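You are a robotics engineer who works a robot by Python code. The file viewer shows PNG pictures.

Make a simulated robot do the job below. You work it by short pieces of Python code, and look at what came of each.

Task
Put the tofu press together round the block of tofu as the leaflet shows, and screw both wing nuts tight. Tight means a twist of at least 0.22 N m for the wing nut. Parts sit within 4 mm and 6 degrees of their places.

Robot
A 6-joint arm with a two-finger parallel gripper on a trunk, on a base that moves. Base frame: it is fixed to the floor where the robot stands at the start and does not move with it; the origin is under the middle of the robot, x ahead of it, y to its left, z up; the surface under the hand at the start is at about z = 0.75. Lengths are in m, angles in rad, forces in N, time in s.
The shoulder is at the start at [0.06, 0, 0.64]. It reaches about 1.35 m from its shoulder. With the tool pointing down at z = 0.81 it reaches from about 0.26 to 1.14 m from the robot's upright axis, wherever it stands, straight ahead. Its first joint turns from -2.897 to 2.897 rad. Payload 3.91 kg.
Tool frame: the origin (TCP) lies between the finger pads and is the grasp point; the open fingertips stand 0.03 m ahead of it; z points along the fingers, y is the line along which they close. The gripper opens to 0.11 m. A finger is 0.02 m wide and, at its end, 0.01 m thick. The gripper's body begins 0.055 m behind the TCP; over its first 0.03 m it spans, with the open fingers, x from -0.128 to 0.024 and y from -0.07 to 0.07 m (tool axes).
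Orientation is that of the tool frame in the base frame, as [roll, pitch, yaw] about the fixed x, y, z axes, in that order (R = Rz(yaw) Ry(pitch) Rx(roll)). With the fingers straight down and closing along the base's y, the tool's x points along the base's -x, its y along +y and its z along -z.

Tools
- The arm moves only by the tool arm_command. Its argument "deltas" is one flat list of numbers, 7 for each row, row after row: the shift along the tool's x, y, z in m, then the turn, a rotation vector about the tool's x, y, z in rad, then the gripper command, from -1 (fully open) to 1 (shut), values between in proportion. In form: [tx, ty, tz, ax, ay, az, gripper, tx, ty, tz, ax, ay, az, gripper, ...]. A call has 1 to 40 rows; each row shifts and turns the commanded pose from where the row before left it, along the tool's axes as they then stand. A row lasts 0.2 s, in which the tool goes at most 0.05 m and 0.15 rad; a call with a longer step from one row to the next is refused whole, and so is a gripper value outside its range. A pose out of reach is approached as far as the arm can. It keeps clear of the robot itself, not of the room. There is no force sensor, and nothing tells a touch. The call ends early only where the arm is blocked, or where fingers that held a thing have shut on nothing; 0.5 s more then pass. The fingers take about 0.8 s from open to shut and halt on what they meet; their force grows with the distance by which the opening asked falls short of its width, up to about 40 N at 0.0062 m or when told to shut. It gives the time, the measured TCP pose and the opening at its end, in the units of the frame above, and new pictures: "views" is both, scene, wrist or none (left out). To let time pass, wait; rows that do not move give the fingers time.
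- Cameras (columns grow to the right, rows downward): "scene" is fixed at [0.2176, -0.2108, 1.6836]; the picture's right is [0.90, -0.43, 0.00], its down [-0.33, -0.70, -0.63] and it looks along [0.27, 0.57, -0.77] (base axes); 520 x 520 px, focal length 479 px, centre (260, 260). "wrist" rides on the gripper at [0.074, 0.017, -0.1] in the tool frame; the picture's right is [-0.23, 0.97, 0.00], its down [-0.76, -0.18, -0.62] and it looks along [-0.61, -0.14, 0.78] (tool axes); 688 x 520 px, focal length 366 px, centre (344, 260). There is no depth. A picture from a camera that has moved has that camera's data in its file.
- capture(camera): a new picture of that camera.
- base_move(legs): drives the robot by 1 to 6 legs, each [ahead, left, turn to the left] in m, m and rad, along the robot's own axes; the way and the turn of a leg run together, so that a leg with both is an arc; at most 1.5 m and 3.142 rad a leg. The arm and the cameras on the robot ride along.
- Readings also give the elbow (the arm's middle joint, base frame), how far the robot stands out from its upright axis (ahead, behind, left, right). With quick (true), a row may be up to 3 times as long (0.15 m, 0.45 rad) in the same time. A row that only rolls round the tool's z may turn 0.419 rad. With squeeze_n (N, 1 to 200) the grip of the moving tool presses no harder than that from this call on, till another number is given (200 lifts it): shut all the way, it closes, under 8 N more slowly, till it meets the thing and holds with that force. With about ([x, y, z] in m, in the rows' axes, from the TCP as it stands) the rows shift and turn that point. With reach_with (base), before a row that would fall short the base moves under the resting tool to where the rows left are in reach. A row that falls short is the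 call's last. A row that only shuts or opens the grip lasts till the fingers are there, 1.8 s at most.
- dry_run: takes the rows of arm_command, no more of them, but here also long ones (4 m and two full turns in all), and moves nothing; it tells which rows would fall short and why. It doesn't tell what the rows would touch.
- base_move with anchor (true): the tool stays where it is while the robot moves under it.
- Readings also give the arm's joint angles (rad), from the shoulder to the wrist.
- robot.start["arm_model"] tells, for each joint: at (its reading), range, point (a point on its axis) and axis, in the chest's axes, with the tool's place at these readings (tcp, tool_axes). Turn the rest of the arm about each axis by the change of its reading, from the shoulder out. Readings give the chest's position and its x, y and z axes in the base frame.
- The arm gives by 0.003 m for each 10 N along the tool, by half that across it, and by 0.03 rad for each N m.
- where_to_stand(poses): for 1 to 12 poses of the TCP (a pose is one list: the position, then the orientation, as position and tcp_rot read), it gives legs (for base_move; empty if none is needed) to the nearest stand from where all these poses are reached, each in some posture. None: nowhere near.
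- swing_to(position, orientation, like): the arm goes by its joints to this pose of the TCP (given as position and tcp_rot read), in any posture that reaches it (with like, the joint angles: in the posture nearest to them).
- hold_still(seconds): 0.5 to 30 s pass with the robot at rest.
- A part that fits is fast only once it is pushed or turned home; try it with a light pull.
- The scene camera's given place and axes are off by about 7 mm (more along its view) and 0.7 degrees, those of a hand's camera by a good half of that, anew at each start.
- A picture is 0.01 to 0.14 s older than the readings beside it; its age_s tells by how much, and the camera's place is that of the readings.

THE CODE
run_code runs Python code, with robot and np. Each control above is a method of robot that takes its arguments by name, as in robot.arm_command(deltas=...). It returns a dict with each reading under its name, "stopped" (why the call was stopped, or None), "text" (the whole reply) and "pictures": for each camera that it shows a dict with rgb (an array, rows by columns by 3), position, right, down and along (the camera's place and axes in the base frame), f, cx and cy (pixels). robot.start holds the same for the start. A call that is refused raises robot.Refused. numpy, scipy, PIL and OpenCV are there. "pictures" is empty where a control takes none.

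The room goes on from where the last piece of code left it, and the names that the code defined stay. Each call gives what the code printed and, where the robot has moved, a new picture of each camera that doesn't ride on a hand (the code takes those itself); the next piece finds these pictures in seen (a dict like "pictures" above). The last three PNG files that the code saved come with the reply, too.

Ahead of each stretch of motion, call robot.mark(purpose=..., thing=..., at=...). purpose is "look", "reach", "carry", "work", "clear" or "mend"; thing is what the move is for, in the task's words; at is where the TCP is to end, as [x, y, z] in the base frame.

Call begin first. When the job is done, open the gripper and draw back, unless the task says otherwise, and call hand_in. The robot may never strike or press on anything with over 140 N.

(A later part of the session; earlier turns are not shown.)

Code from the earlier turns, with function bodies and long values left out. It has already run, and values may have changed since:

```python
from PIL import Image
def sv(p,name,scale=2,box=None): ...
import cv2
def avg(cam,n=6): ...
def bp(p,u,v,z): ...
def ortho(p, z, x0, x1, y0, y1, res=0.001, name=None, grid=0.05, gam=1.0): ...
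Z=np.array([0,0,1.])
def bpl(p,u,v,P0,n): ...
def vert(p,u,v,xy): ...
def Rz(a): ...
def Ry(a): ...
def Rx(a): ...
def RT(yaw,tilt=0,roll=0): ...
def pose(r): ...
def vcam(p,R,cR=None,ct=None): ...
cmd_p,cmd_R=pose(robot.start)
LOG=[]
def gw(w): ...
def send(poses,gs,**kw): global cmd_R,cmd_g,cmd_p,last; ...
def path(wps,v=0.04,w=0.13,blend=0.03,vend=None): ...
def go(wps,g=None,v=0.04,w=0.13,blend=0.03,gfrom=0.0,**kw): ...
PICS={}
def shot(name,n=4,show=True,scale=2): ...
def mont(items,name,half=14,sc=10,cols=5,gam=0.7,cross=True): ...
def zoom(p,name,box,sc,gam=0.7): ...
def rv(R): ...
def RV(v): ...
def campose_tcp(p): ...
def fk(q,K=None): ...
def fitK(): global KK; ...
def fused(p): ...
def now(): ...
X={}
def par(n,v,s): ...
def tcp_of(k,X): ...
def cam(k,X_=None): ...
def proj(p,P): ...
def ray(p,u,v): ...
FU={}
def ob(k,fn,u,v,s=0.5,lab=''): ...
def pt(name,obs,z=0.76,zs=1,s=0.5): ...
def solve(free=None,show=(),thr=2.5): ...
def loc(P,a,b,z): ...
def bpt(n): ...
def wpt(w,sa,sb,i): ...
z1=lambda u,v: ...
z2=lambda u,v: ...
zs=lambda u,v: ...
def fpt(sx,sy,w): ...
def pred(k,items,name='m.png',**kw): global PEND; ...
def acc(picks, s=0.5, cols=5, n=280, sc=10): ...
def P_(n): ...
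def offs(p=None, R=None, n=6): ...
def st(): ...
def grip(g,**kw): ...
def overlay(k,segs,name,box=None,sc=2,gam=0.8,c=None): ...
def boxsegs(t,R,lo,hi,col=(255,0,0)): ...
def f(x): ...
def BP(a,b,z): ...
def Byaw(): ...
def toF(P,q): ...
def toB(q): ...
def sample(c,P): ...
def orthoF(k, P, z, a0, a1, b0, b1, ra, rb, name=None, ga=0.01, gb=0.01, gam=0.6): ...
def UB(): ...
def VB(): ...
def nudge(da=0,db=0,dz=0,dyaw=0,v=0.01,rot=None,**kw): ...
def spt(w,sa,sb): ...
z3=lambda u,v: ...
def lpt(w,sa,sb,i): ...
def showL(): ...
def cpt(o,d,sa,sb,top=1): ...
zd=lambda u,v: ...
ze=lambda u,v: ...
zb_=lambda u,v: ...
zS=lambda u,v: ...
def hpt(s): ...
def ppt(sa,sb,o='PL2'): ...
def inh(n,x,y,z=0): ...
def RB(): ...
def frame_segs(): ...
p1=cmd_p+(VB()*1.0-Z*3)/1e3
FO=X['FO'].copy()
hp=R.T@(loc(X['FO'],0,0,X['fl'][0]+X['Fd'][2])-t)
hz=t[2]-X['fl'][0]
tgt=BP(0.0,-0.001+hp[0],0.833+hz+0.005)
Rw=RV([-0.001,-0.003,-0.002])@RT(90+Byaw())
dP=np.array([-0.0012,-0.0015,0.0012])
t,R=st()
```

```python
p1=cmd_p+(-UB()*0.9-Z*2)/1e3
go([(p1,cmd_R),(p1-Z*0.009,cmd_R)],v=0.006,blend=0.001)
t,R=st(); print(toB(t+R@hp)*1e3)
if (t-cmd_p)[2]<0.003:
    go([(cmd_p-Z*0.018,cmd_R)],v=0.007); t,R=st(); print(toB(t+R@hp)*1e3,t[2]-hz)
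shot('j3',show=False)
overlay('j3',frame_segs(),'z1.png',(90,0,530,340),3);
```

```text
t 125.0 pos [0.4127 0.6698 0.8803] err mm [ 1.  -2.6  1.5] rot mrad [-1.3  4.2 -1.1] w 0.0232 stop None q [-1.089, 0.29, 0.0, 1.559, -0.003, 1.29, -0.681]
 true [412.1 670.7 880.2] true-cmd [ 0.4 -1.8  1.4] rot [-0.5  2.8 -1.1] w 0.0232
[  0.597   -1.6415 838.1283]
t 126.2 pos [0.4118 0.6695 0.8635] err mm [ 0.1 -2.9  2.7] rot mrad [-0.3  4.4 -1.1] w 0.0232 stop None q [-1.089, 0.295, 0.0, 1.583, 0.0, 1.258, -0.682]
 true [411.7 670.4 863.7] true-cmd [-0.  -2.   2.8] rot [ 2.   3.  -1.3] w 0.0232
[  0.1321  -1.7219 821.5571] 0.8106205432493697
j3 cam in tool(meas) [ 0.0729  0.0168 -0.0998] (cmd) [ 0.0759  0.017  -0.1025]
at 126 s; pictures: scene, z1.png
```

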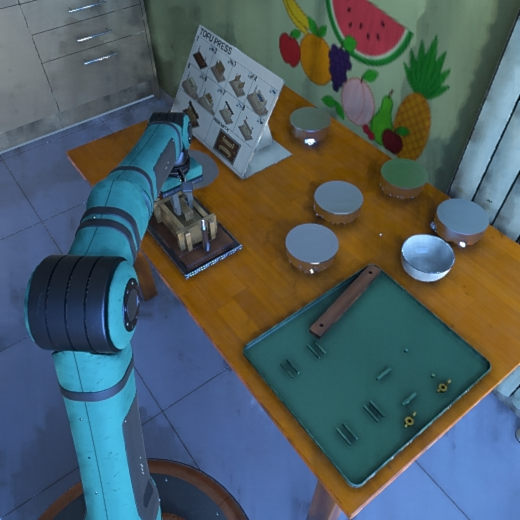

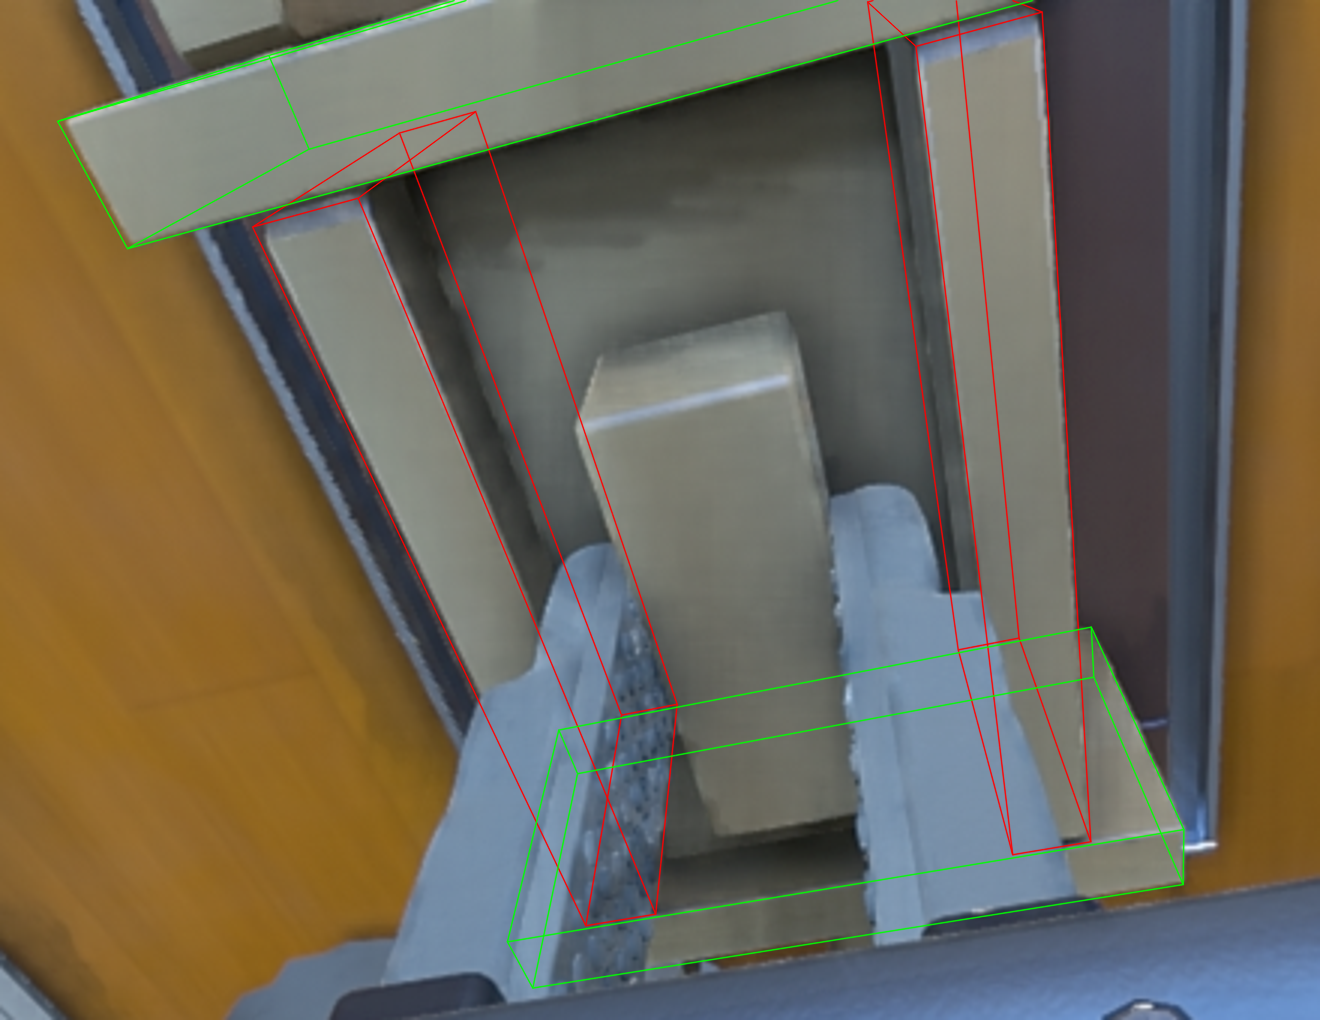

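```python
LOG[-1]['contact']=True
PICS['S5']=avg('scene',6)
Image.fromarray(np.hstack([orthoF(k,X['BR'],0.756,-0.07,0.04,-0.14,0.14,0.0003,0.0003,None,ga=0.01,gb=0.02,gam=0.7) for k in ('S5','b3','d1','i2')])).save('z1.png')
```

```text
at 126 s; pictures: z1.png
```

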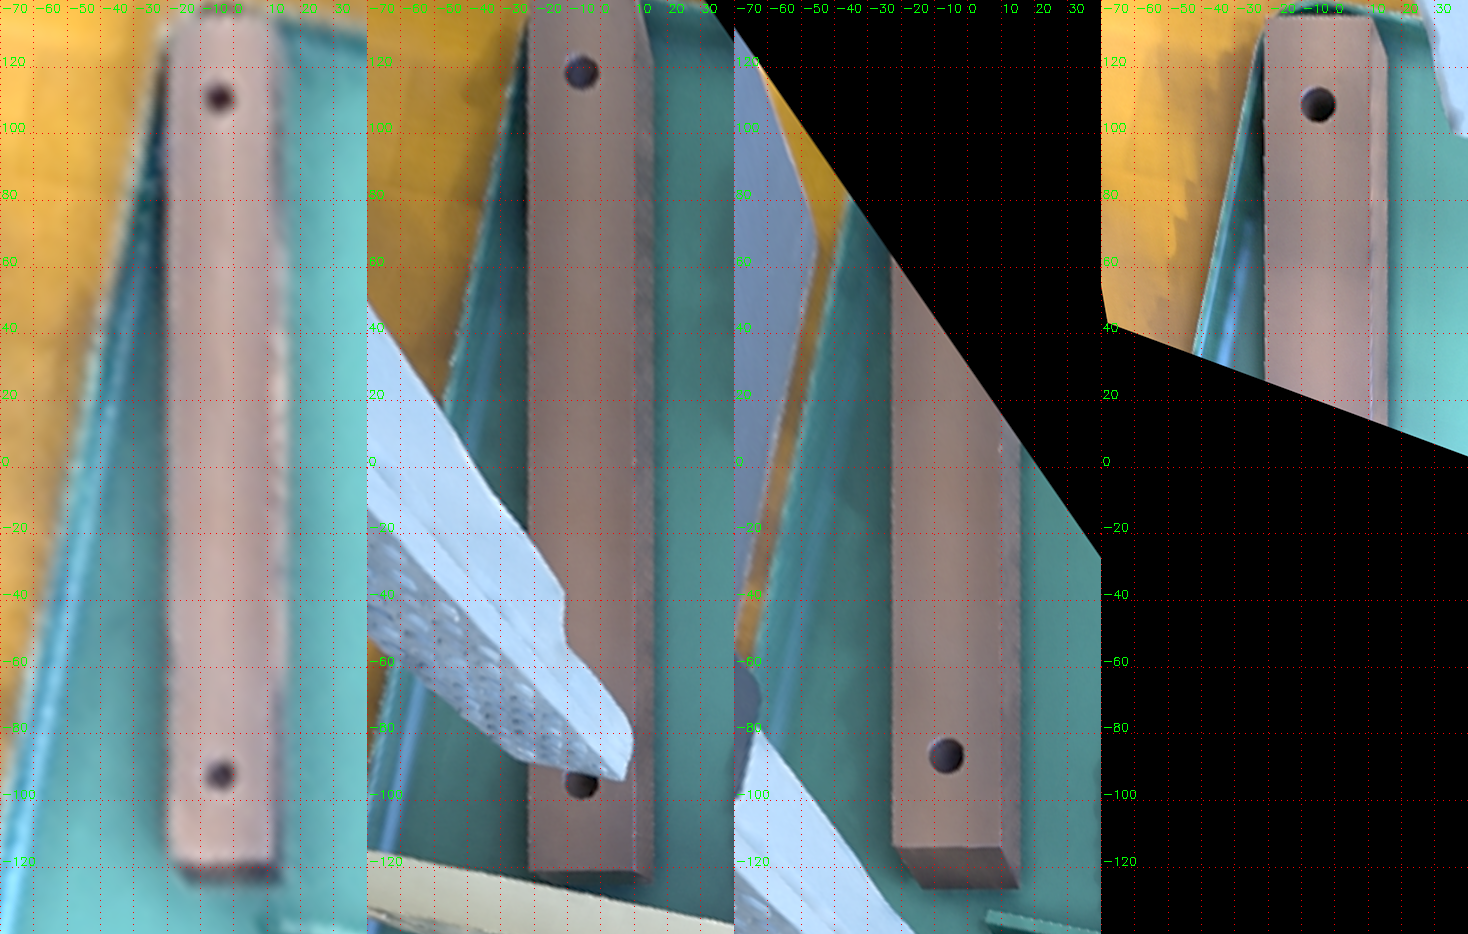

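```python
robot.mark(purpose='clear',thing='follower of the tofu press',at=list(cmd_p+[0,0,0.075]))
grip(gw(0.031))
BR=X['BR'].copy(); tgt=loc(BR,0,-0.05,0.7877); Rw=RT(90+np.degrees(BR[2]))
robot.mark(purpose='reach',thing='cross bar of the tofu press',at=list(tgt))
dP=np.array([-0.0006,-0.0013,-0.0004])
go([(cmd_p+[0,0,0.08],cmd_R),(BP(0.07,-0.16,0.94),RT(70)),(tgt-dP+[0,0,0.095],Rw),(tgt-dP+[0,0,0.025],Rw)],g=gw(0.046),gfrom=0.35,v=0.042,blend=0.025)
st(); shot('k1',scale=1.5)
orthoF('k1',X['BR'],X['fl'][0]+X['Rd'][2],-0.025,0.025,-0.12,0.06,0.0001,0.0002,'z1.png',ga=0.005,gb=0.005,gam=0.8);
```

```text
t 126.7 pos [0.4116 0.6697 0.8621] err mm [-0.1 -2.7  1.3] rot mrad [-0.7  6.3 -1.1] w 0.0309 stop None q [-1.089, 0.297, 0.0, 1.583, 0.0, 1.258, -0.682]
t 130.7 pos [0.6305 0.2725 0.8129] err mm [ 0.4 -2.5 -0.2] rot mrad [4.6 0.9 2.7] w 0.0461 stop None q [-0.445, 0.122, 0.0, 1.909, 0.003, 1.107, 0.031]
 true [631.  272.8 813.6] true-cmd [ 0.9 -2.2  0.5] rot [4.2 0.5 3.1] w 0.0461
k1 cam in tool(meas) [ 0.0725  0.017  -0.1012] (cmd) [ 0.0733  0.0139 -0.101 ]
at 131 s; pictures: scene, k1.png, z1.png
```

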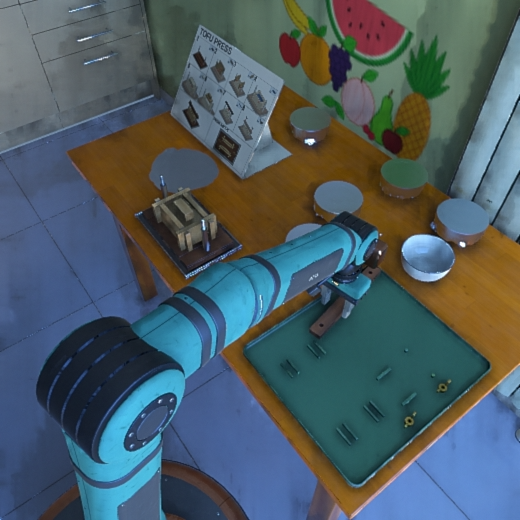

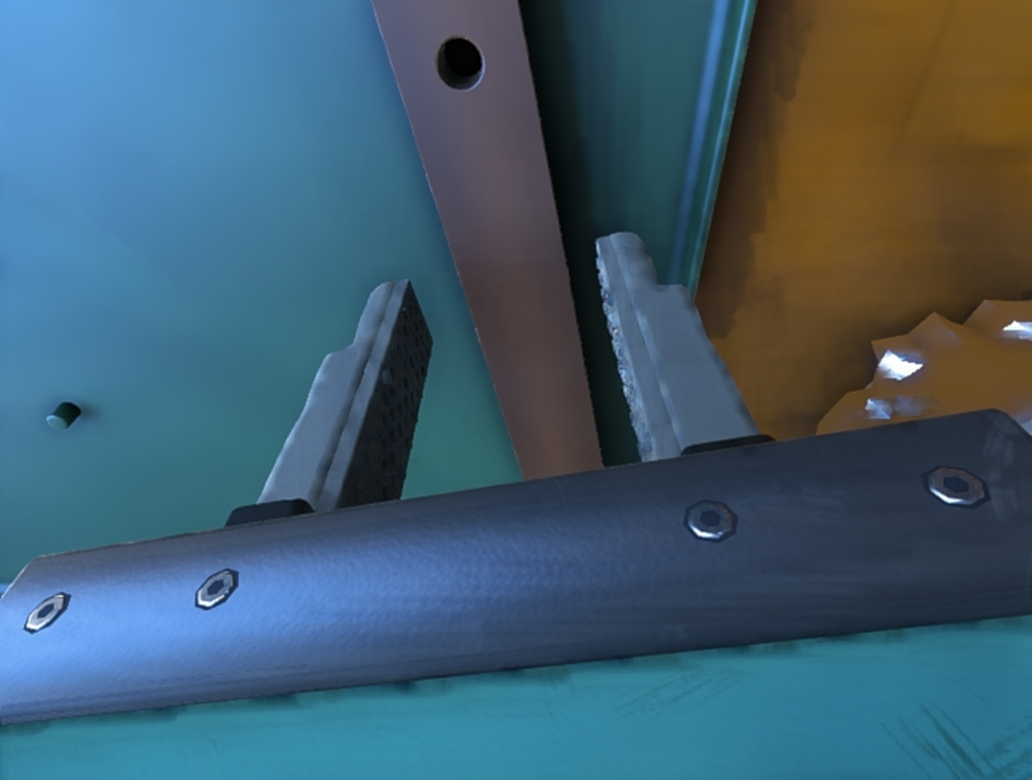

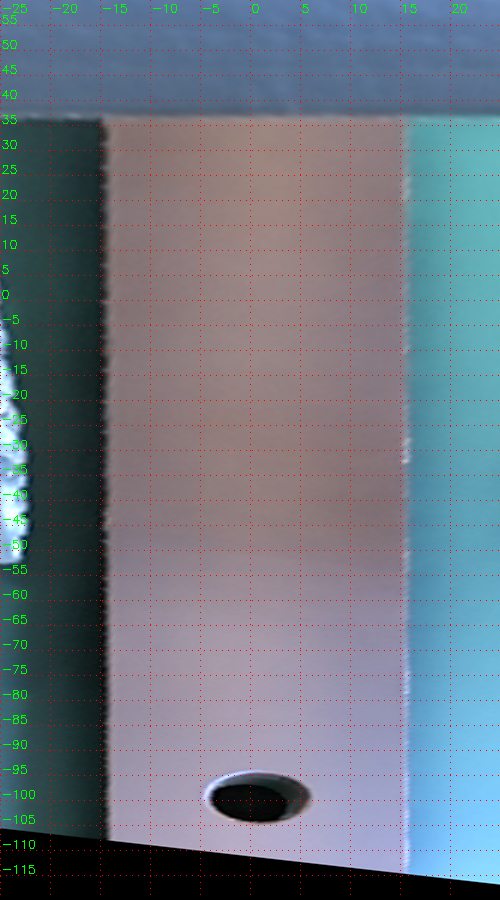

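```python
go([(cmd_p-Z*0.026+np.array([-0.0002,0.0005,0]),Rz(-0.002)@cmd_R)],v=0.018)
grip(1); t,R=st(); shot('k2',show=False)
hz=t[2]-X['fl'][0]; hp=R.T@(hpt(-1)(X)-t); print(hp,hz)
robot.mark(purpose='carry',thing='cross bar of the tofu press',at=list(BP(0,-0.05,X['Bz'][1]+hz)))
tgt=BP(0.0,-X['Bd'][5]+hp[0],X['Bz'][2]+hz+0.005); Rw=RV([-0.0,-0.003,0.0])@RT(90+Byaw()); dP=np.array([-0.0004,-0.0016,0.0012])
go([(cmd_p+[0,0,0.025],cmd_R),(cmd_p+[0,0,0.11],cmd_R),(BP(0.07,-0.22,0.95),RT(75)),(np.r_[tgt[:2]-dP[:2],0.95],Rw),(tgt-dP,Rw)],v=0.034,w=0.11,blend=0.02)
t,R=st(); shot('k3',scale=2)
print(toB(t+R@hp)*1e3, rv(R@RT(90+Byaw()).T)*1e3)
Image.fromarray(np.hstack([orthoF('k3',X['B'],t[2]-hp[2],-0.025,0.025,-0.12,0.03,0.00012,0.00015,None,ga=0.005,gb=0.005,gam=0.8),orthoF('k2',X['BR'],X['fl'][0]+X['Rd'][2],-0.025,0.025,-0.12,0.03,0.00012,0.00015,None,ga=0.005,gb=0.005,gam=0.8)])).save('z1.png')
pred('k3',[(n,bpt(n)) for n in ['eNR','eFR','eNL','cNL','studR']])
```

```text
t 131.9 pos [0.6299 0.274  0.7869] err mm [ 0.  -1.5 -0.2] rot mrad [3.8 2.7 4.7] w 0.0461 stop None q [-0.447, 0.14, 0.0, 1.939, 0.003, 1.059, 0.033]
t 133.0 pos [0.6302 0.274  0.7874] err mm [ 0.3 -1.5  0.3] rot mrad [2.1 4.2 3.7] w 0.0288 stop None q [-0.447, 0.141, 0.0, 1.937, 0.003, 1.063, 0.035]
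 true [630.6 274.  787.3] true-cmd [ 0.7 -1.5  0.2] rot [2.3 3.8 3.1] w 0.0288
k2 cam in tool(meas) [ 0.0732  0.0167 -0.0996] (cmd) [ 0.0733  0.0146 -0.1002]
[0.0511 0.0001 0.0182] 0.03363011180738895
t 137.5 pos [0.4215 0.6222 0.9187] err mm [ 0.  -3.5  1.4] rot mrad [3.8 4.4 2. ] w 0.0288 stop None q [-1.045, 0.216, 0.0, 1.59, 0.002, 1.33, -0.731]
 true [421.5 623.  918.3] true-cmd [ 0.1 -2.7  1.1] rot [4.  4.3 1.7] w 0.0288
k3 cam in tool(meas) [ 0.0723  0.0168 -0.0991] (cmd) [ 0.0763  0.017  -0.1002]
[   0.1827 -100.9681  899.9256] [3.9792 1.3458 1.6568]
at 137 s; pictures: scene, k3.png, z1.png, m.png
```

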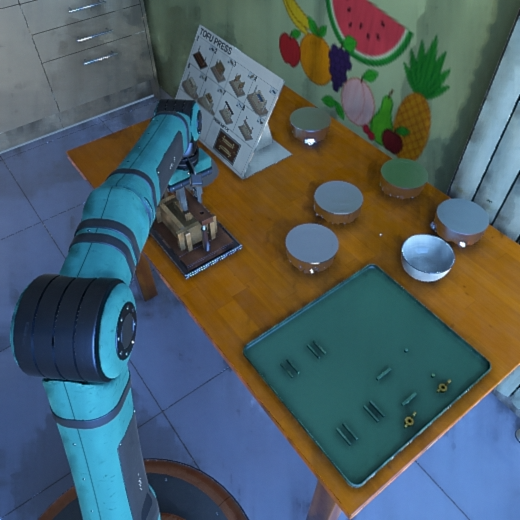

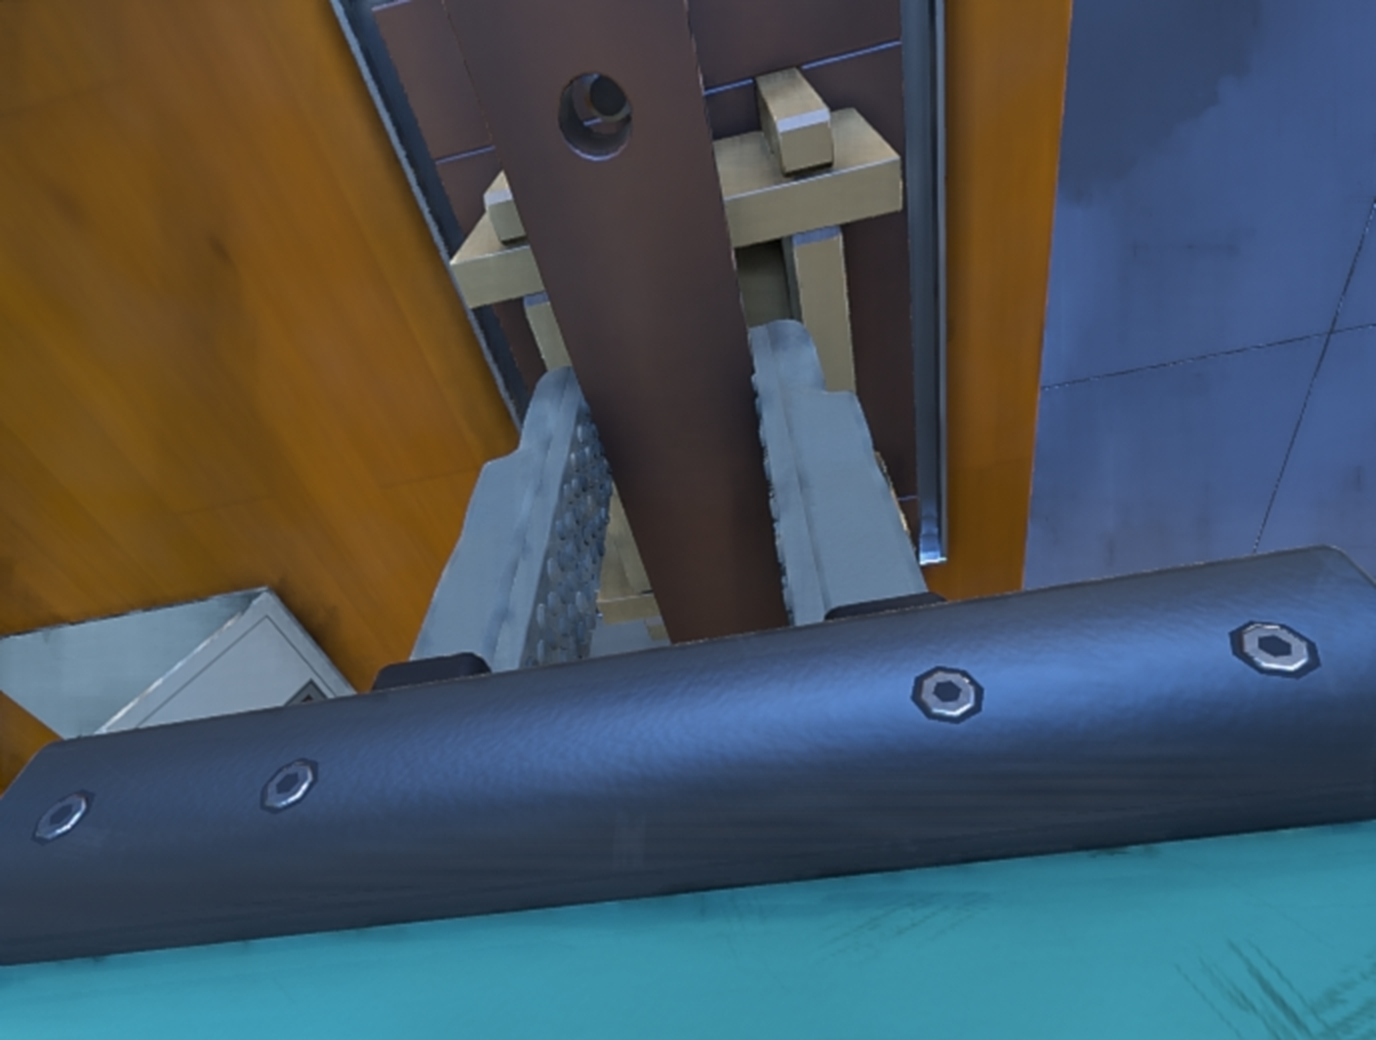

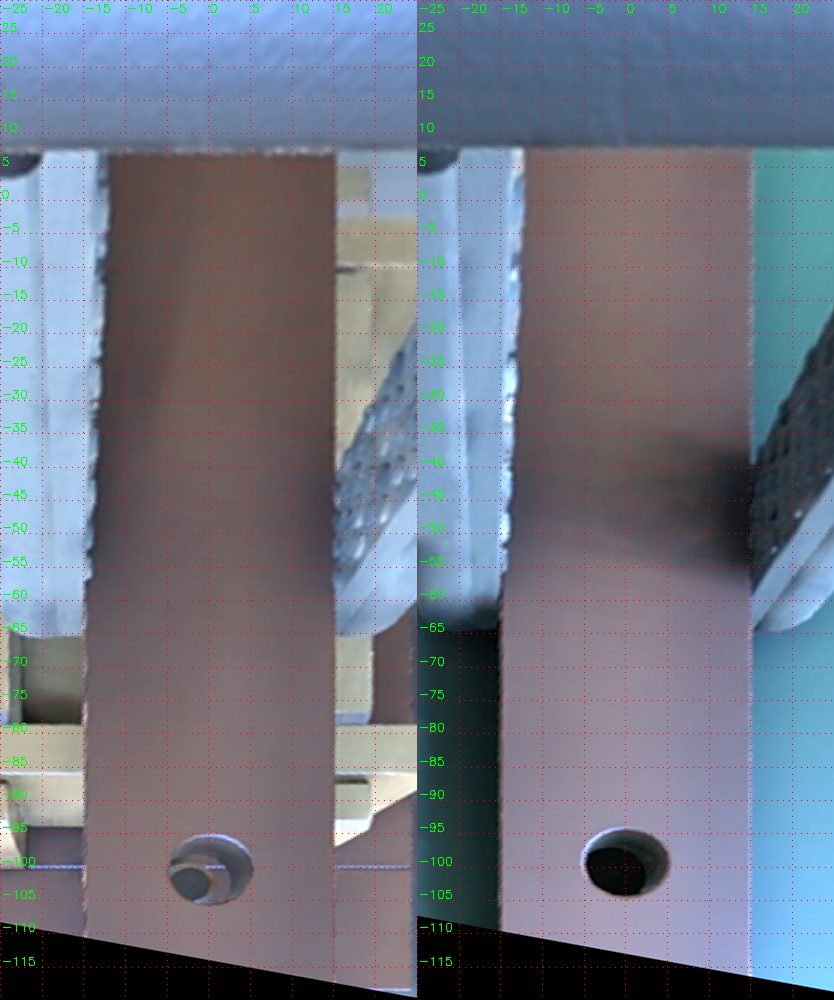

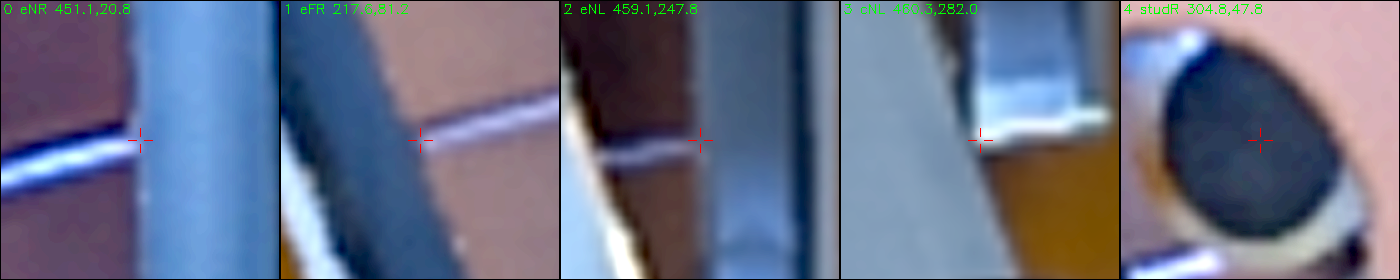

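```python
acc([(138,140),(418,142),(698,143),(1256,137)],s=0.7)
p1=cmd_p+(VB()*0.6-UB()*0.1-Z*2)/1e3
go([(p1,cmd_R),(p1-Z*0.008,cmd_R)],v=0.006,blend=0.001)
t,R=st(); print(toB(t+R@hp)*1e3); shot('k4',show=False)
Image.fromarray(orthoF('k4',X['B'],t[2]-hp[2],-0.025,0.025,-0.12,0.03,0.00012,0.00015,None,ga=0.005,gb=0.005,gam=0.8)).save('z1.png')
mont([(k,298,58,k) for k in ('k3','k4')],'m.png',half=28,sc=6,cols=2)
```

```text
t 138.6 pos [0.4206 0.6248 0.907 ] err mm [-0.6 -1.5 -0.3] rot mrad [4.  3.2 2. ] w 0.0288 stop None q [-1.045, 0.22, 0.0, 1.604, 0.002, 1.311, -0.73]
 true [421.7 624.3 907.9] true-cmd [ 0.4 -2.   0.6] rot [4.5 4.7 0.9] w 0.0288
[  0.5512 -99.7194 889.4504]
k4 cam in tool(meas) [ 0.0745  0.0152 -0.1016] (cmd) [ 0.0763  0.0157 -0.101 ]
at 139 s; pictures: scene, z1.png, m.png
```

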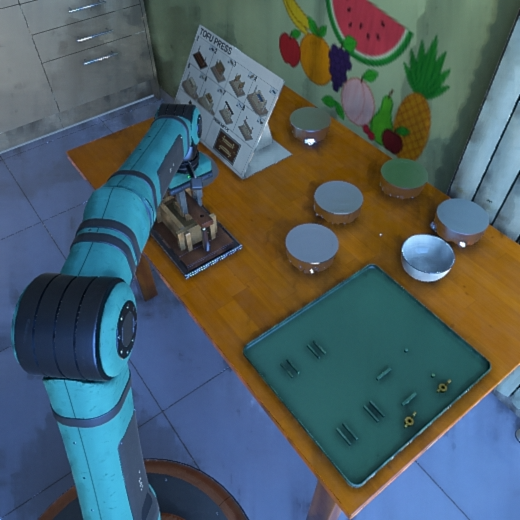

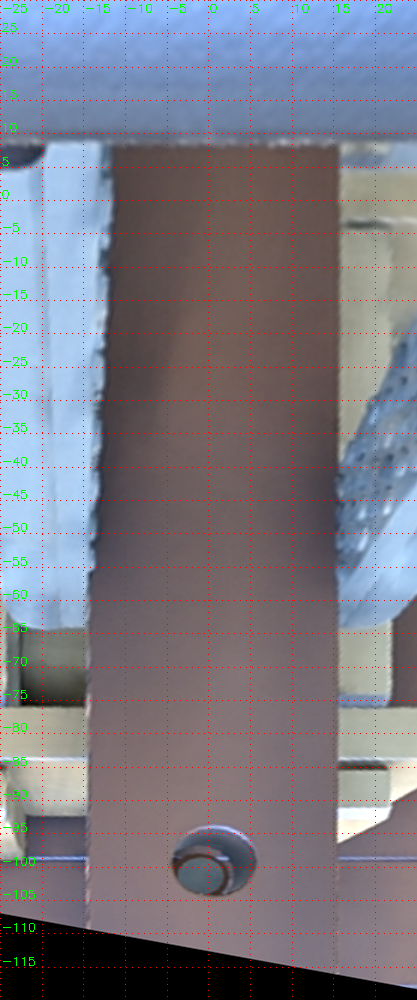

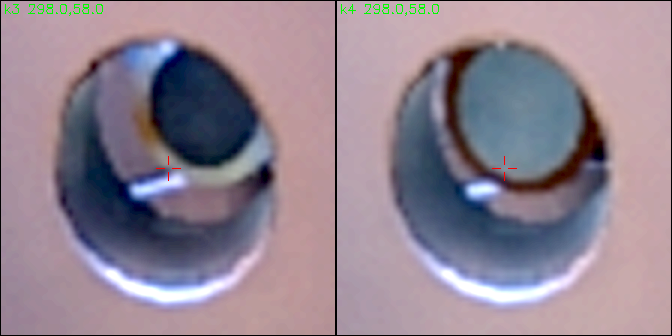

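```python
go([(cmd_p-Z*0.028,cmd_R)],v=0.008); LOG[-1]['contact']=True
t,R=st(); print(toB(t+R@hp)*1e3,toB(t+R@(hp-[0.2,0,0]))*1e3); shot('k5',scale=1.5)
PICS['S6']=avg('scene',4); zoom('S6','z1.png',(125,150,255,290),7)
mont([(k,298,58,k) for k in ('k4','k5')],'m.png',half=28,sc=6,cols=2)
```

```text
t 140.1 pos [0.4212 0.6235 0.8805] err mm [-0.  -2.8  1.2] rot mrad [2.8 4.2 2. ] w 0.0288 stop None q [-1.047, 0.23, 0.0, 1.641, 0.002, 1.267, -0.728]
 true [420.7 624.2 880.7] true-cmd [-0.5 -2.1  1.5] rot [2.7 5.  1.4] w 0.0288
[ -0.3689 -99.6903 862.3961] [ -0.6499 100.3086 863.0052]
k5 cam in tool(meas) [ 0.0728  0.0176 -0.1003] (cmd) [ 0.0759  0.0177 -0.1013]
at 140 s; pictures: scene, k5.png, z1.png, m.png
```

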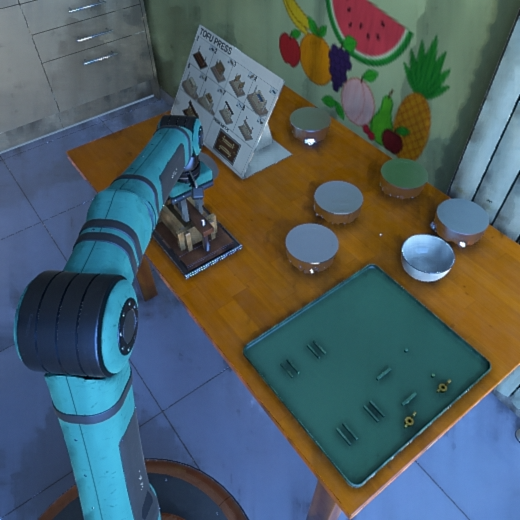

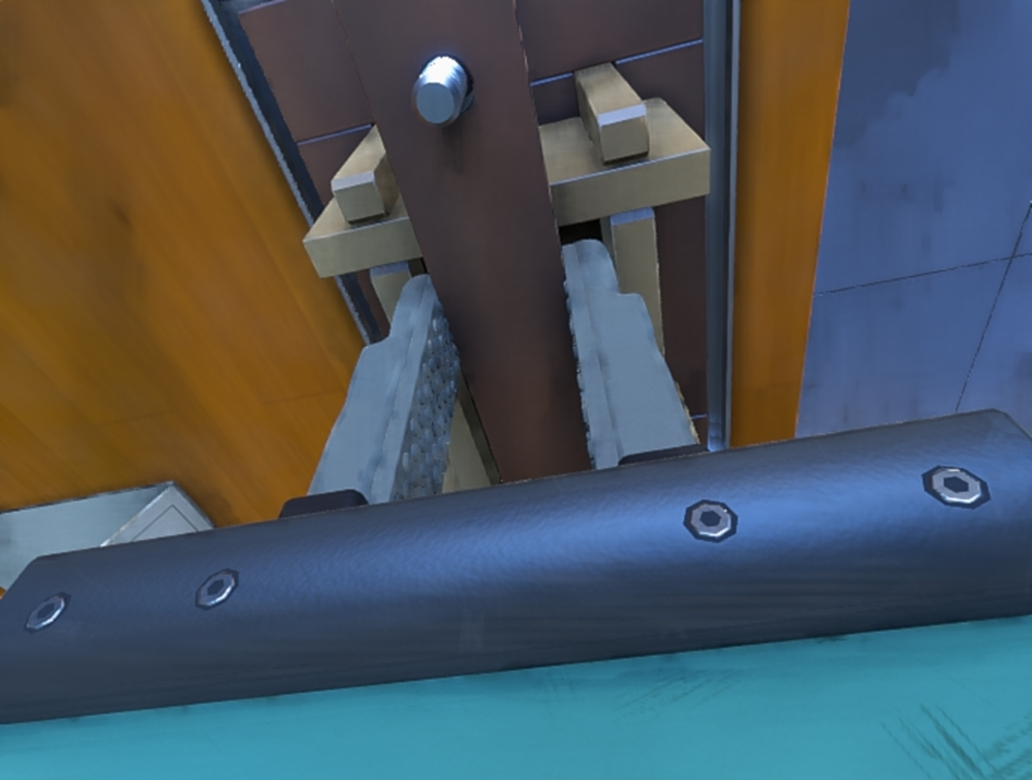

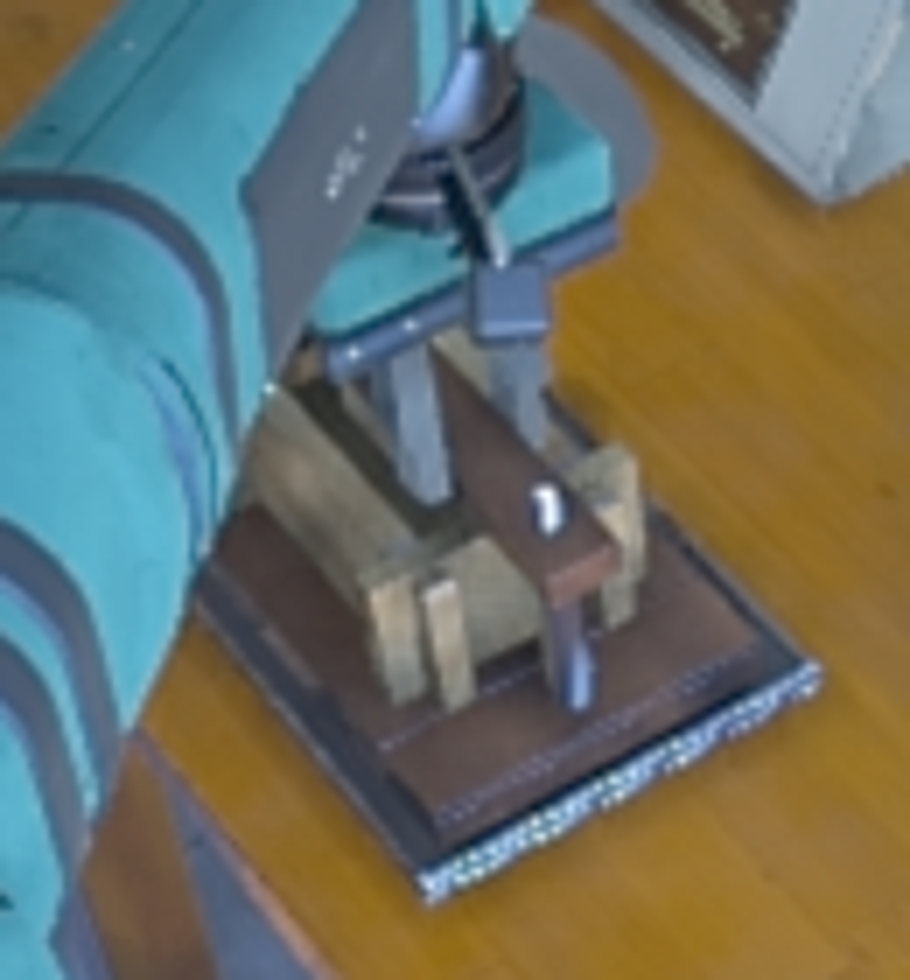

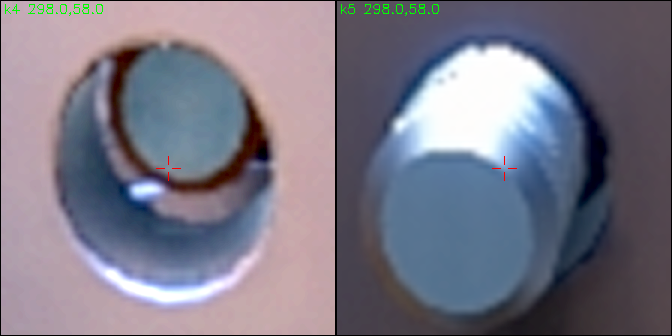

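```python
n1=X['n1']; N1=np.array([n1[0],n1[1],0.]); 
n2=bp(cam('e1'),207.5/2,217.5/2,n1[2]); N2=np.array([n2[0],n2[1],0.]); print(n1,n2)
rows=[]
for z in (n1[2],0.773):
    rows.append(np.hstack([orthoF(k,N,z,-0.028,0.028,-0.022,0.022,0.00016,0.00016,None,ga=0.01,gb=0.01,gam=0.7) for k,N in (('e1',N1),('e3',N1),('g1',N1),('e1',N2))]))
Image.fromarray(np.vstack(rows)).save('z1.png')
def orthoV(k,P0,du,u0,u1,z0,z1,r,g=0.005,gam=0.7):
    A,Bb=np.meshgrid(np.arange(u0,u1,r),np.arange(z1,z0,-r))
    im=sample(cam(k),np.stack([P0[0]+du[0]*A,P0[1]+du[1]*A,Bb],-1)); im=(255*np.clip(im/np.percentile(im,99.5),0,1)**gam).astype(np.uint8).copy()
    for a in np.arange(np.ceil(u0/g)*g,u1-1e-6,g):
        x=int(round((a-u0)/r)); im[::6,min(x,im.shape[1]-1)]=(255,0,0); cv2.putText(im,'%g'%round(a*1e3,1),(x+1,12),0,0.4,(0,255,0),1)
    for b in np.arange(np.ceil(z0/g)*g,z1,g):
        y=int(round((z1-b)/r)); im[min(y,im.shape[0]-1),::6]=(255,0,0); cv2.putText(im,'%g'%round(b*1e3,1),(1,y-2),0,0.4,(0,255,0),1)
    return im
ims=[]
for k,n in (('f2','studR'),('f3','studR'),('g4','studL')):
    P0=bpt(n)(X); d=P0-cam(k)['position']; d[2]=0; d/=np.linalg.norm(d)
    ims.append(orthoV(k,P0,np.cross(d,Z),-0.011,0.011,0.84,0.888,0.00005))
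Image.fromarray(np.hstack(ims)).save('z2.png')
zoom('g1','z3.png',(515,160,625,230),11,0.45)
```

```text
[ 0.6334 -0.0084  0.763 ] [0.7383 0.0201 0.763 ]
at 140 s; pictures: z1.png, z2.png, z3.png
```

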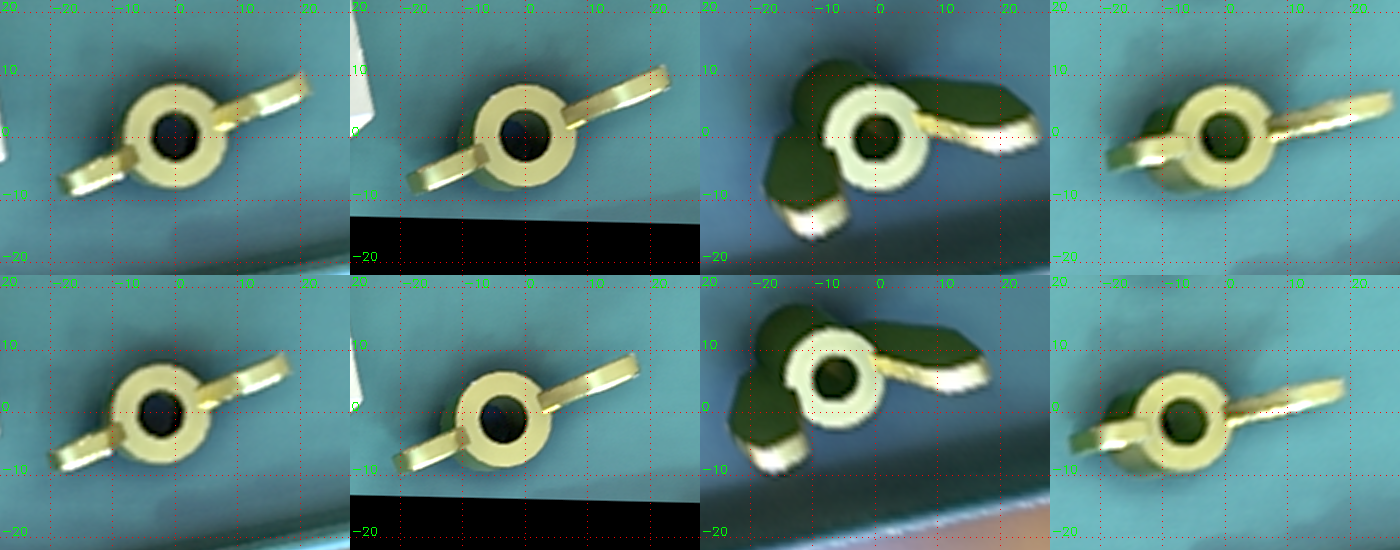

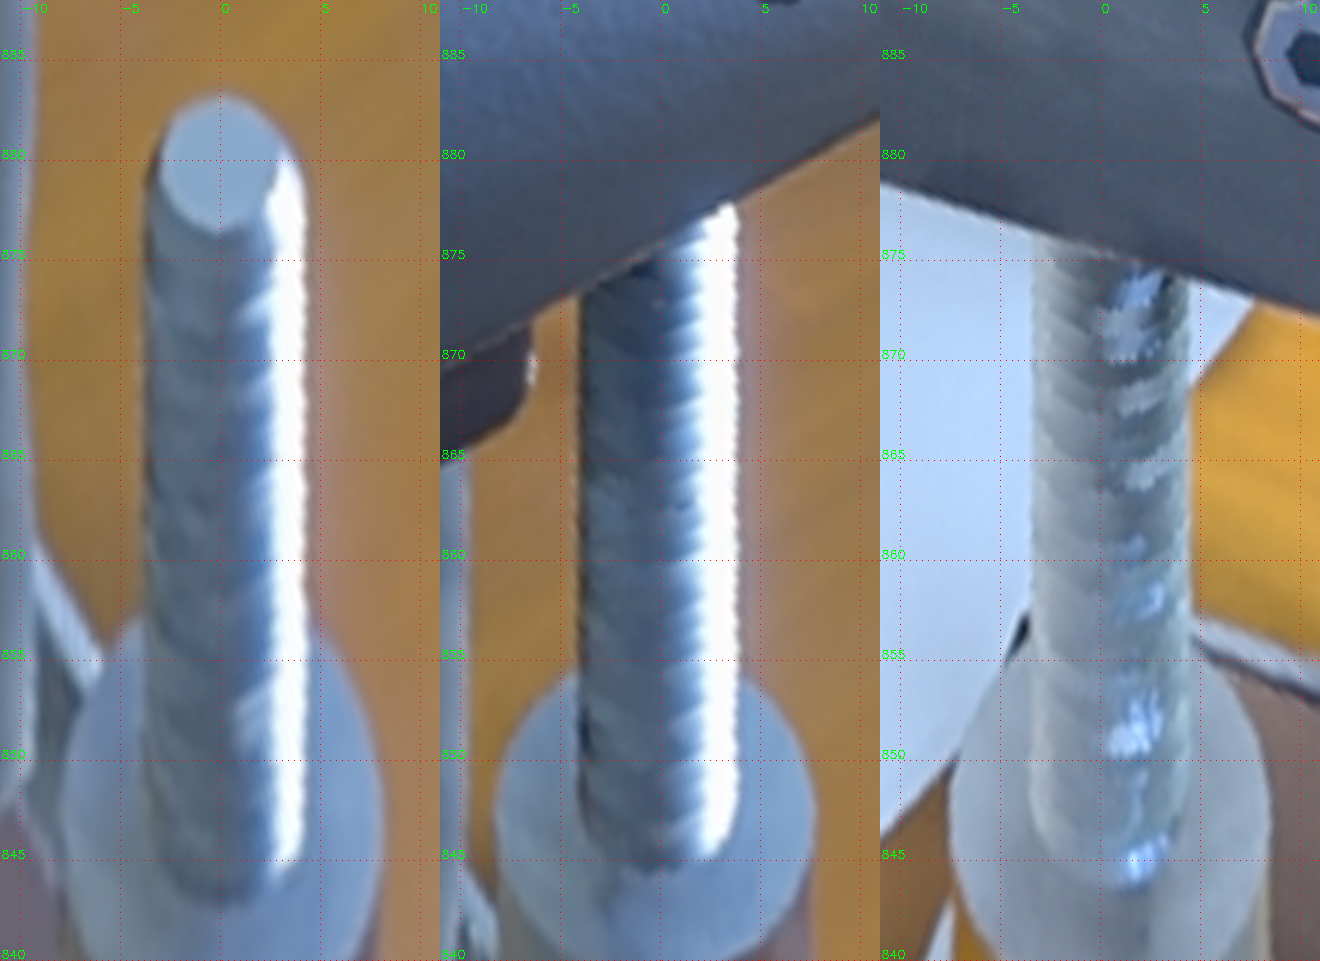

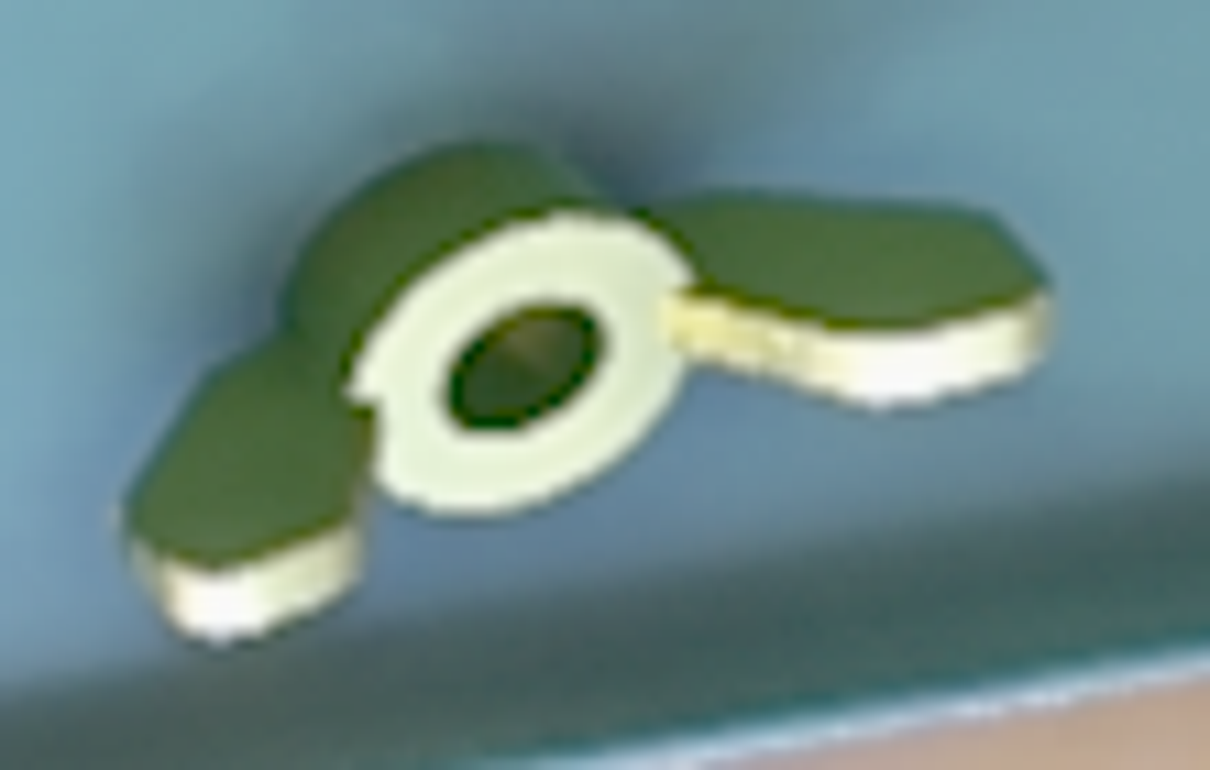

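```python
robot.mark(purpose='clear',thing='cross bar of the tofu press',at=list(cmd_p+[0,0,0.06]))
grip(gw(0.040)); shot('k6',show=False)
N1=np.array([n1[0],n1[1],np.radians(23-90)]); tgt=loc(N1,0,0,0.7863); Rw=RT(23)
robot.mark(purpose='reach',thing='first wing nut',at=list(tgt))
dP=np.array([0.0,-0.0017,0.0])
go([(cmd_p+[0,0,0.065],cmd_R),(BP(0.04,-0.2,0.94),RT(85)),(tgt-dP+[0,0,0.09],Rw),(tgt-dP+[0,0,0.026],Rw)],g=gw(0.034),gfrom=0.4,v=0.042,blend=0.02)
t,R=st(); shot('l1',scale=1.5); print(toF(N1,t+R@[0,0,0.03]))
Image.fromarray(np.hstack([orthoF('l1',N1,z,-0.02,0.02,-0.03,0.03,0.0001,0.0001,None,ga=0.005,gb=0.005,gam=0.8) for z in (0.763,0.773)])).save('z1.png')
PICS['S7']=avg('scene',4); zoom('S7','z2.png',(125,150,255,290),7)
```

```text
t 140.9 pos [0.4209 0.6236 0.8787] err mm [-0.3 -2.7 -0.6] rot mrad [-1.3  4.4  1.9] w 0.0401 stop None q [-1.047, 0.232, 0.0, 1.641, 0.0, 1.267, -0.728]
k6 cam in tool(meas) [ 0.0728  0.0162 -0.1012] (cmd) [ 0.0753  0.0164 -0.1007]
t 145.8 pos [ 0.6354 -0.0092  0.8115] err mm [ 2.  -2.5 -0.8] rot mrad [2.1 4.2 2.2] w 0.0341 stop None q [0.019, 0.033, 0.0, 2.019, 0.003, 1.089, -0.422]
 true [635.5  -9.4 811.1] true-cmd [ 2.2 -2.7 -1.2] rot [3.2 3.4 0.6] w 0.0341
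l1 cam in tool(meas) [ 0.0725  0.0171 -0.0985] (cmd) [ 0.0714  0.0134 -0.098 ]
[0.0017 0.0015 0.7811]
at 146 s; pictures: scene, l1.png, z1.png, z2.png
```

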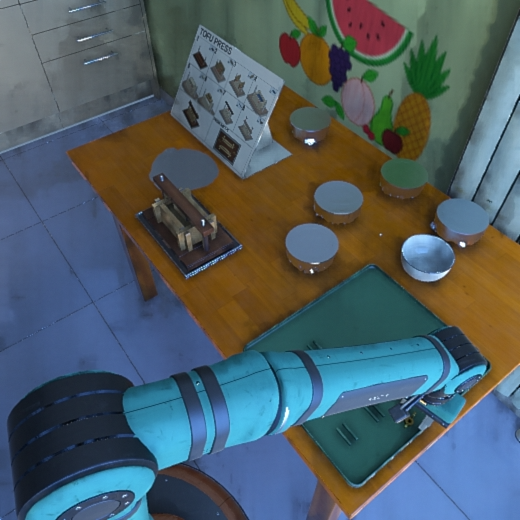

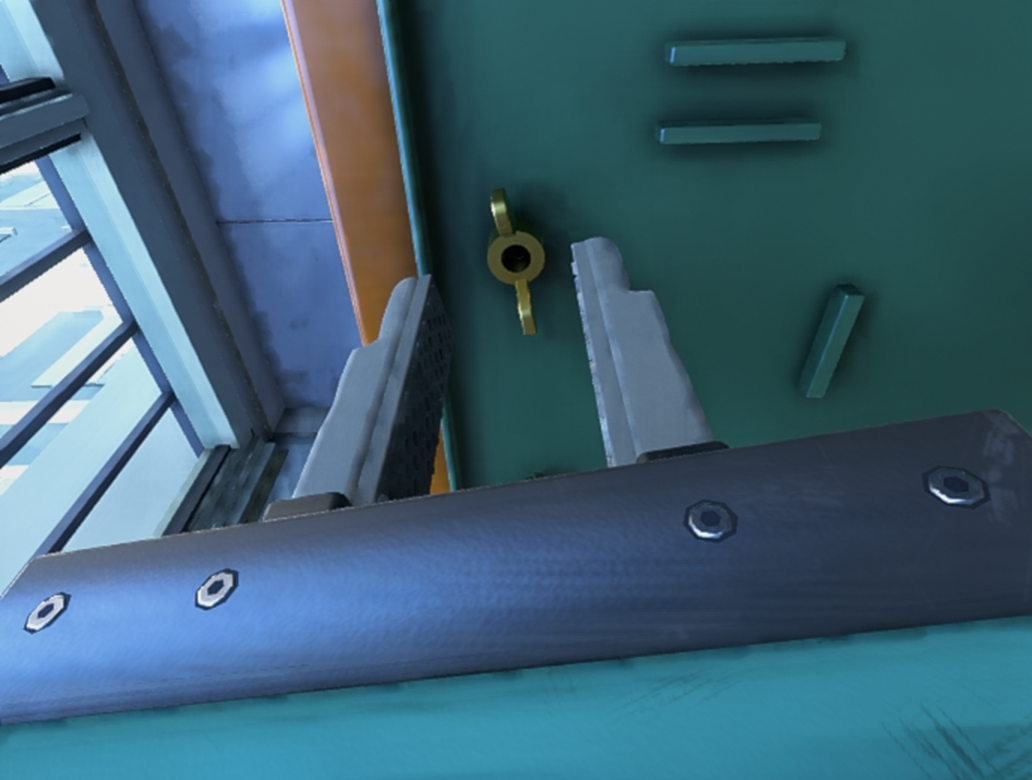

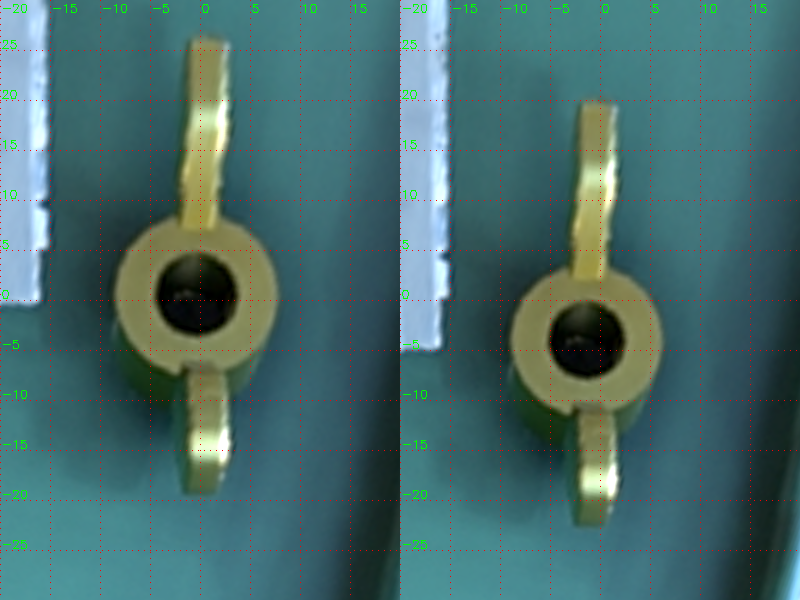

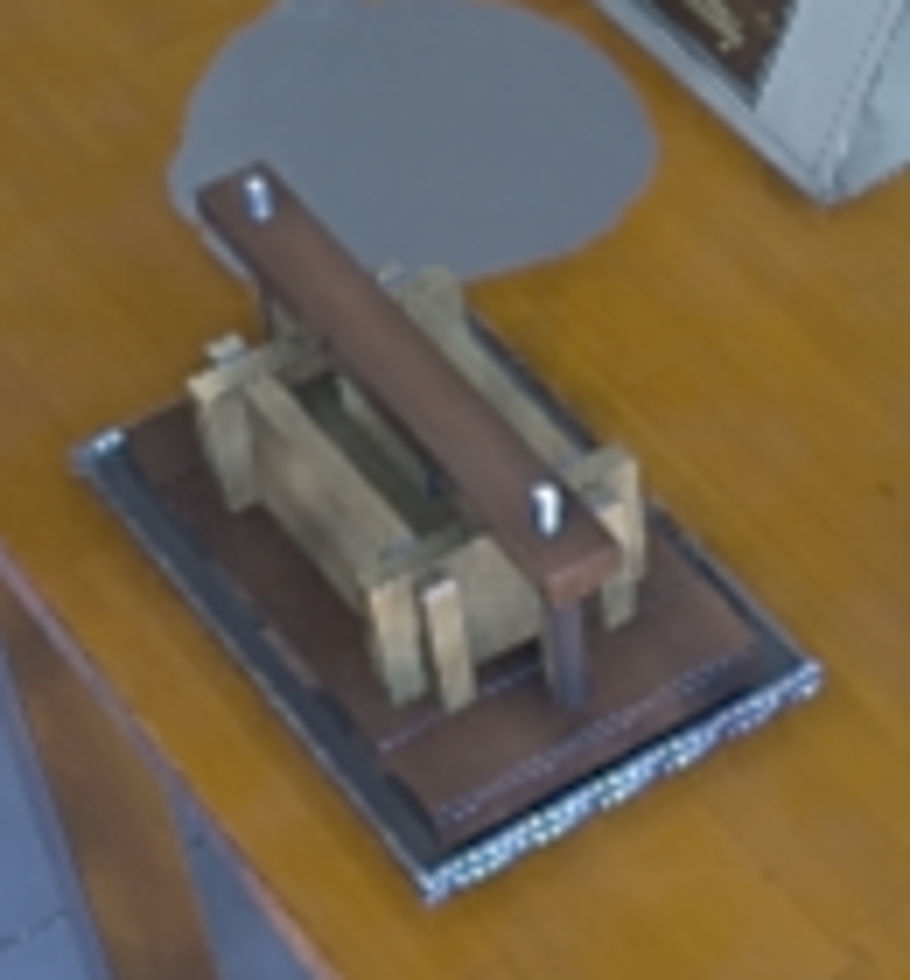

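```python
Image.fromarray(np.hstack([orthoF(k,N1,z,-0.012,0.045,-0.03,0.03,0.00016,0.00016,None,ga=0.005,gb=0.01,gam=0.5) for k,z in (('l1',0.754),('l1',0.763),('e1',0.763),('g1',0.763))])).save('z1.png')
for k in ('l1','e1','g1'): print(toF(N1,cam(k)['position']))
```

```text
[-0.0145 -0.065   0.9065]
[-0.0122 -0.0557  1.0083]
[-0.1404 -0.0719  0.9464]
at 146 s; pictures: z1.png
```

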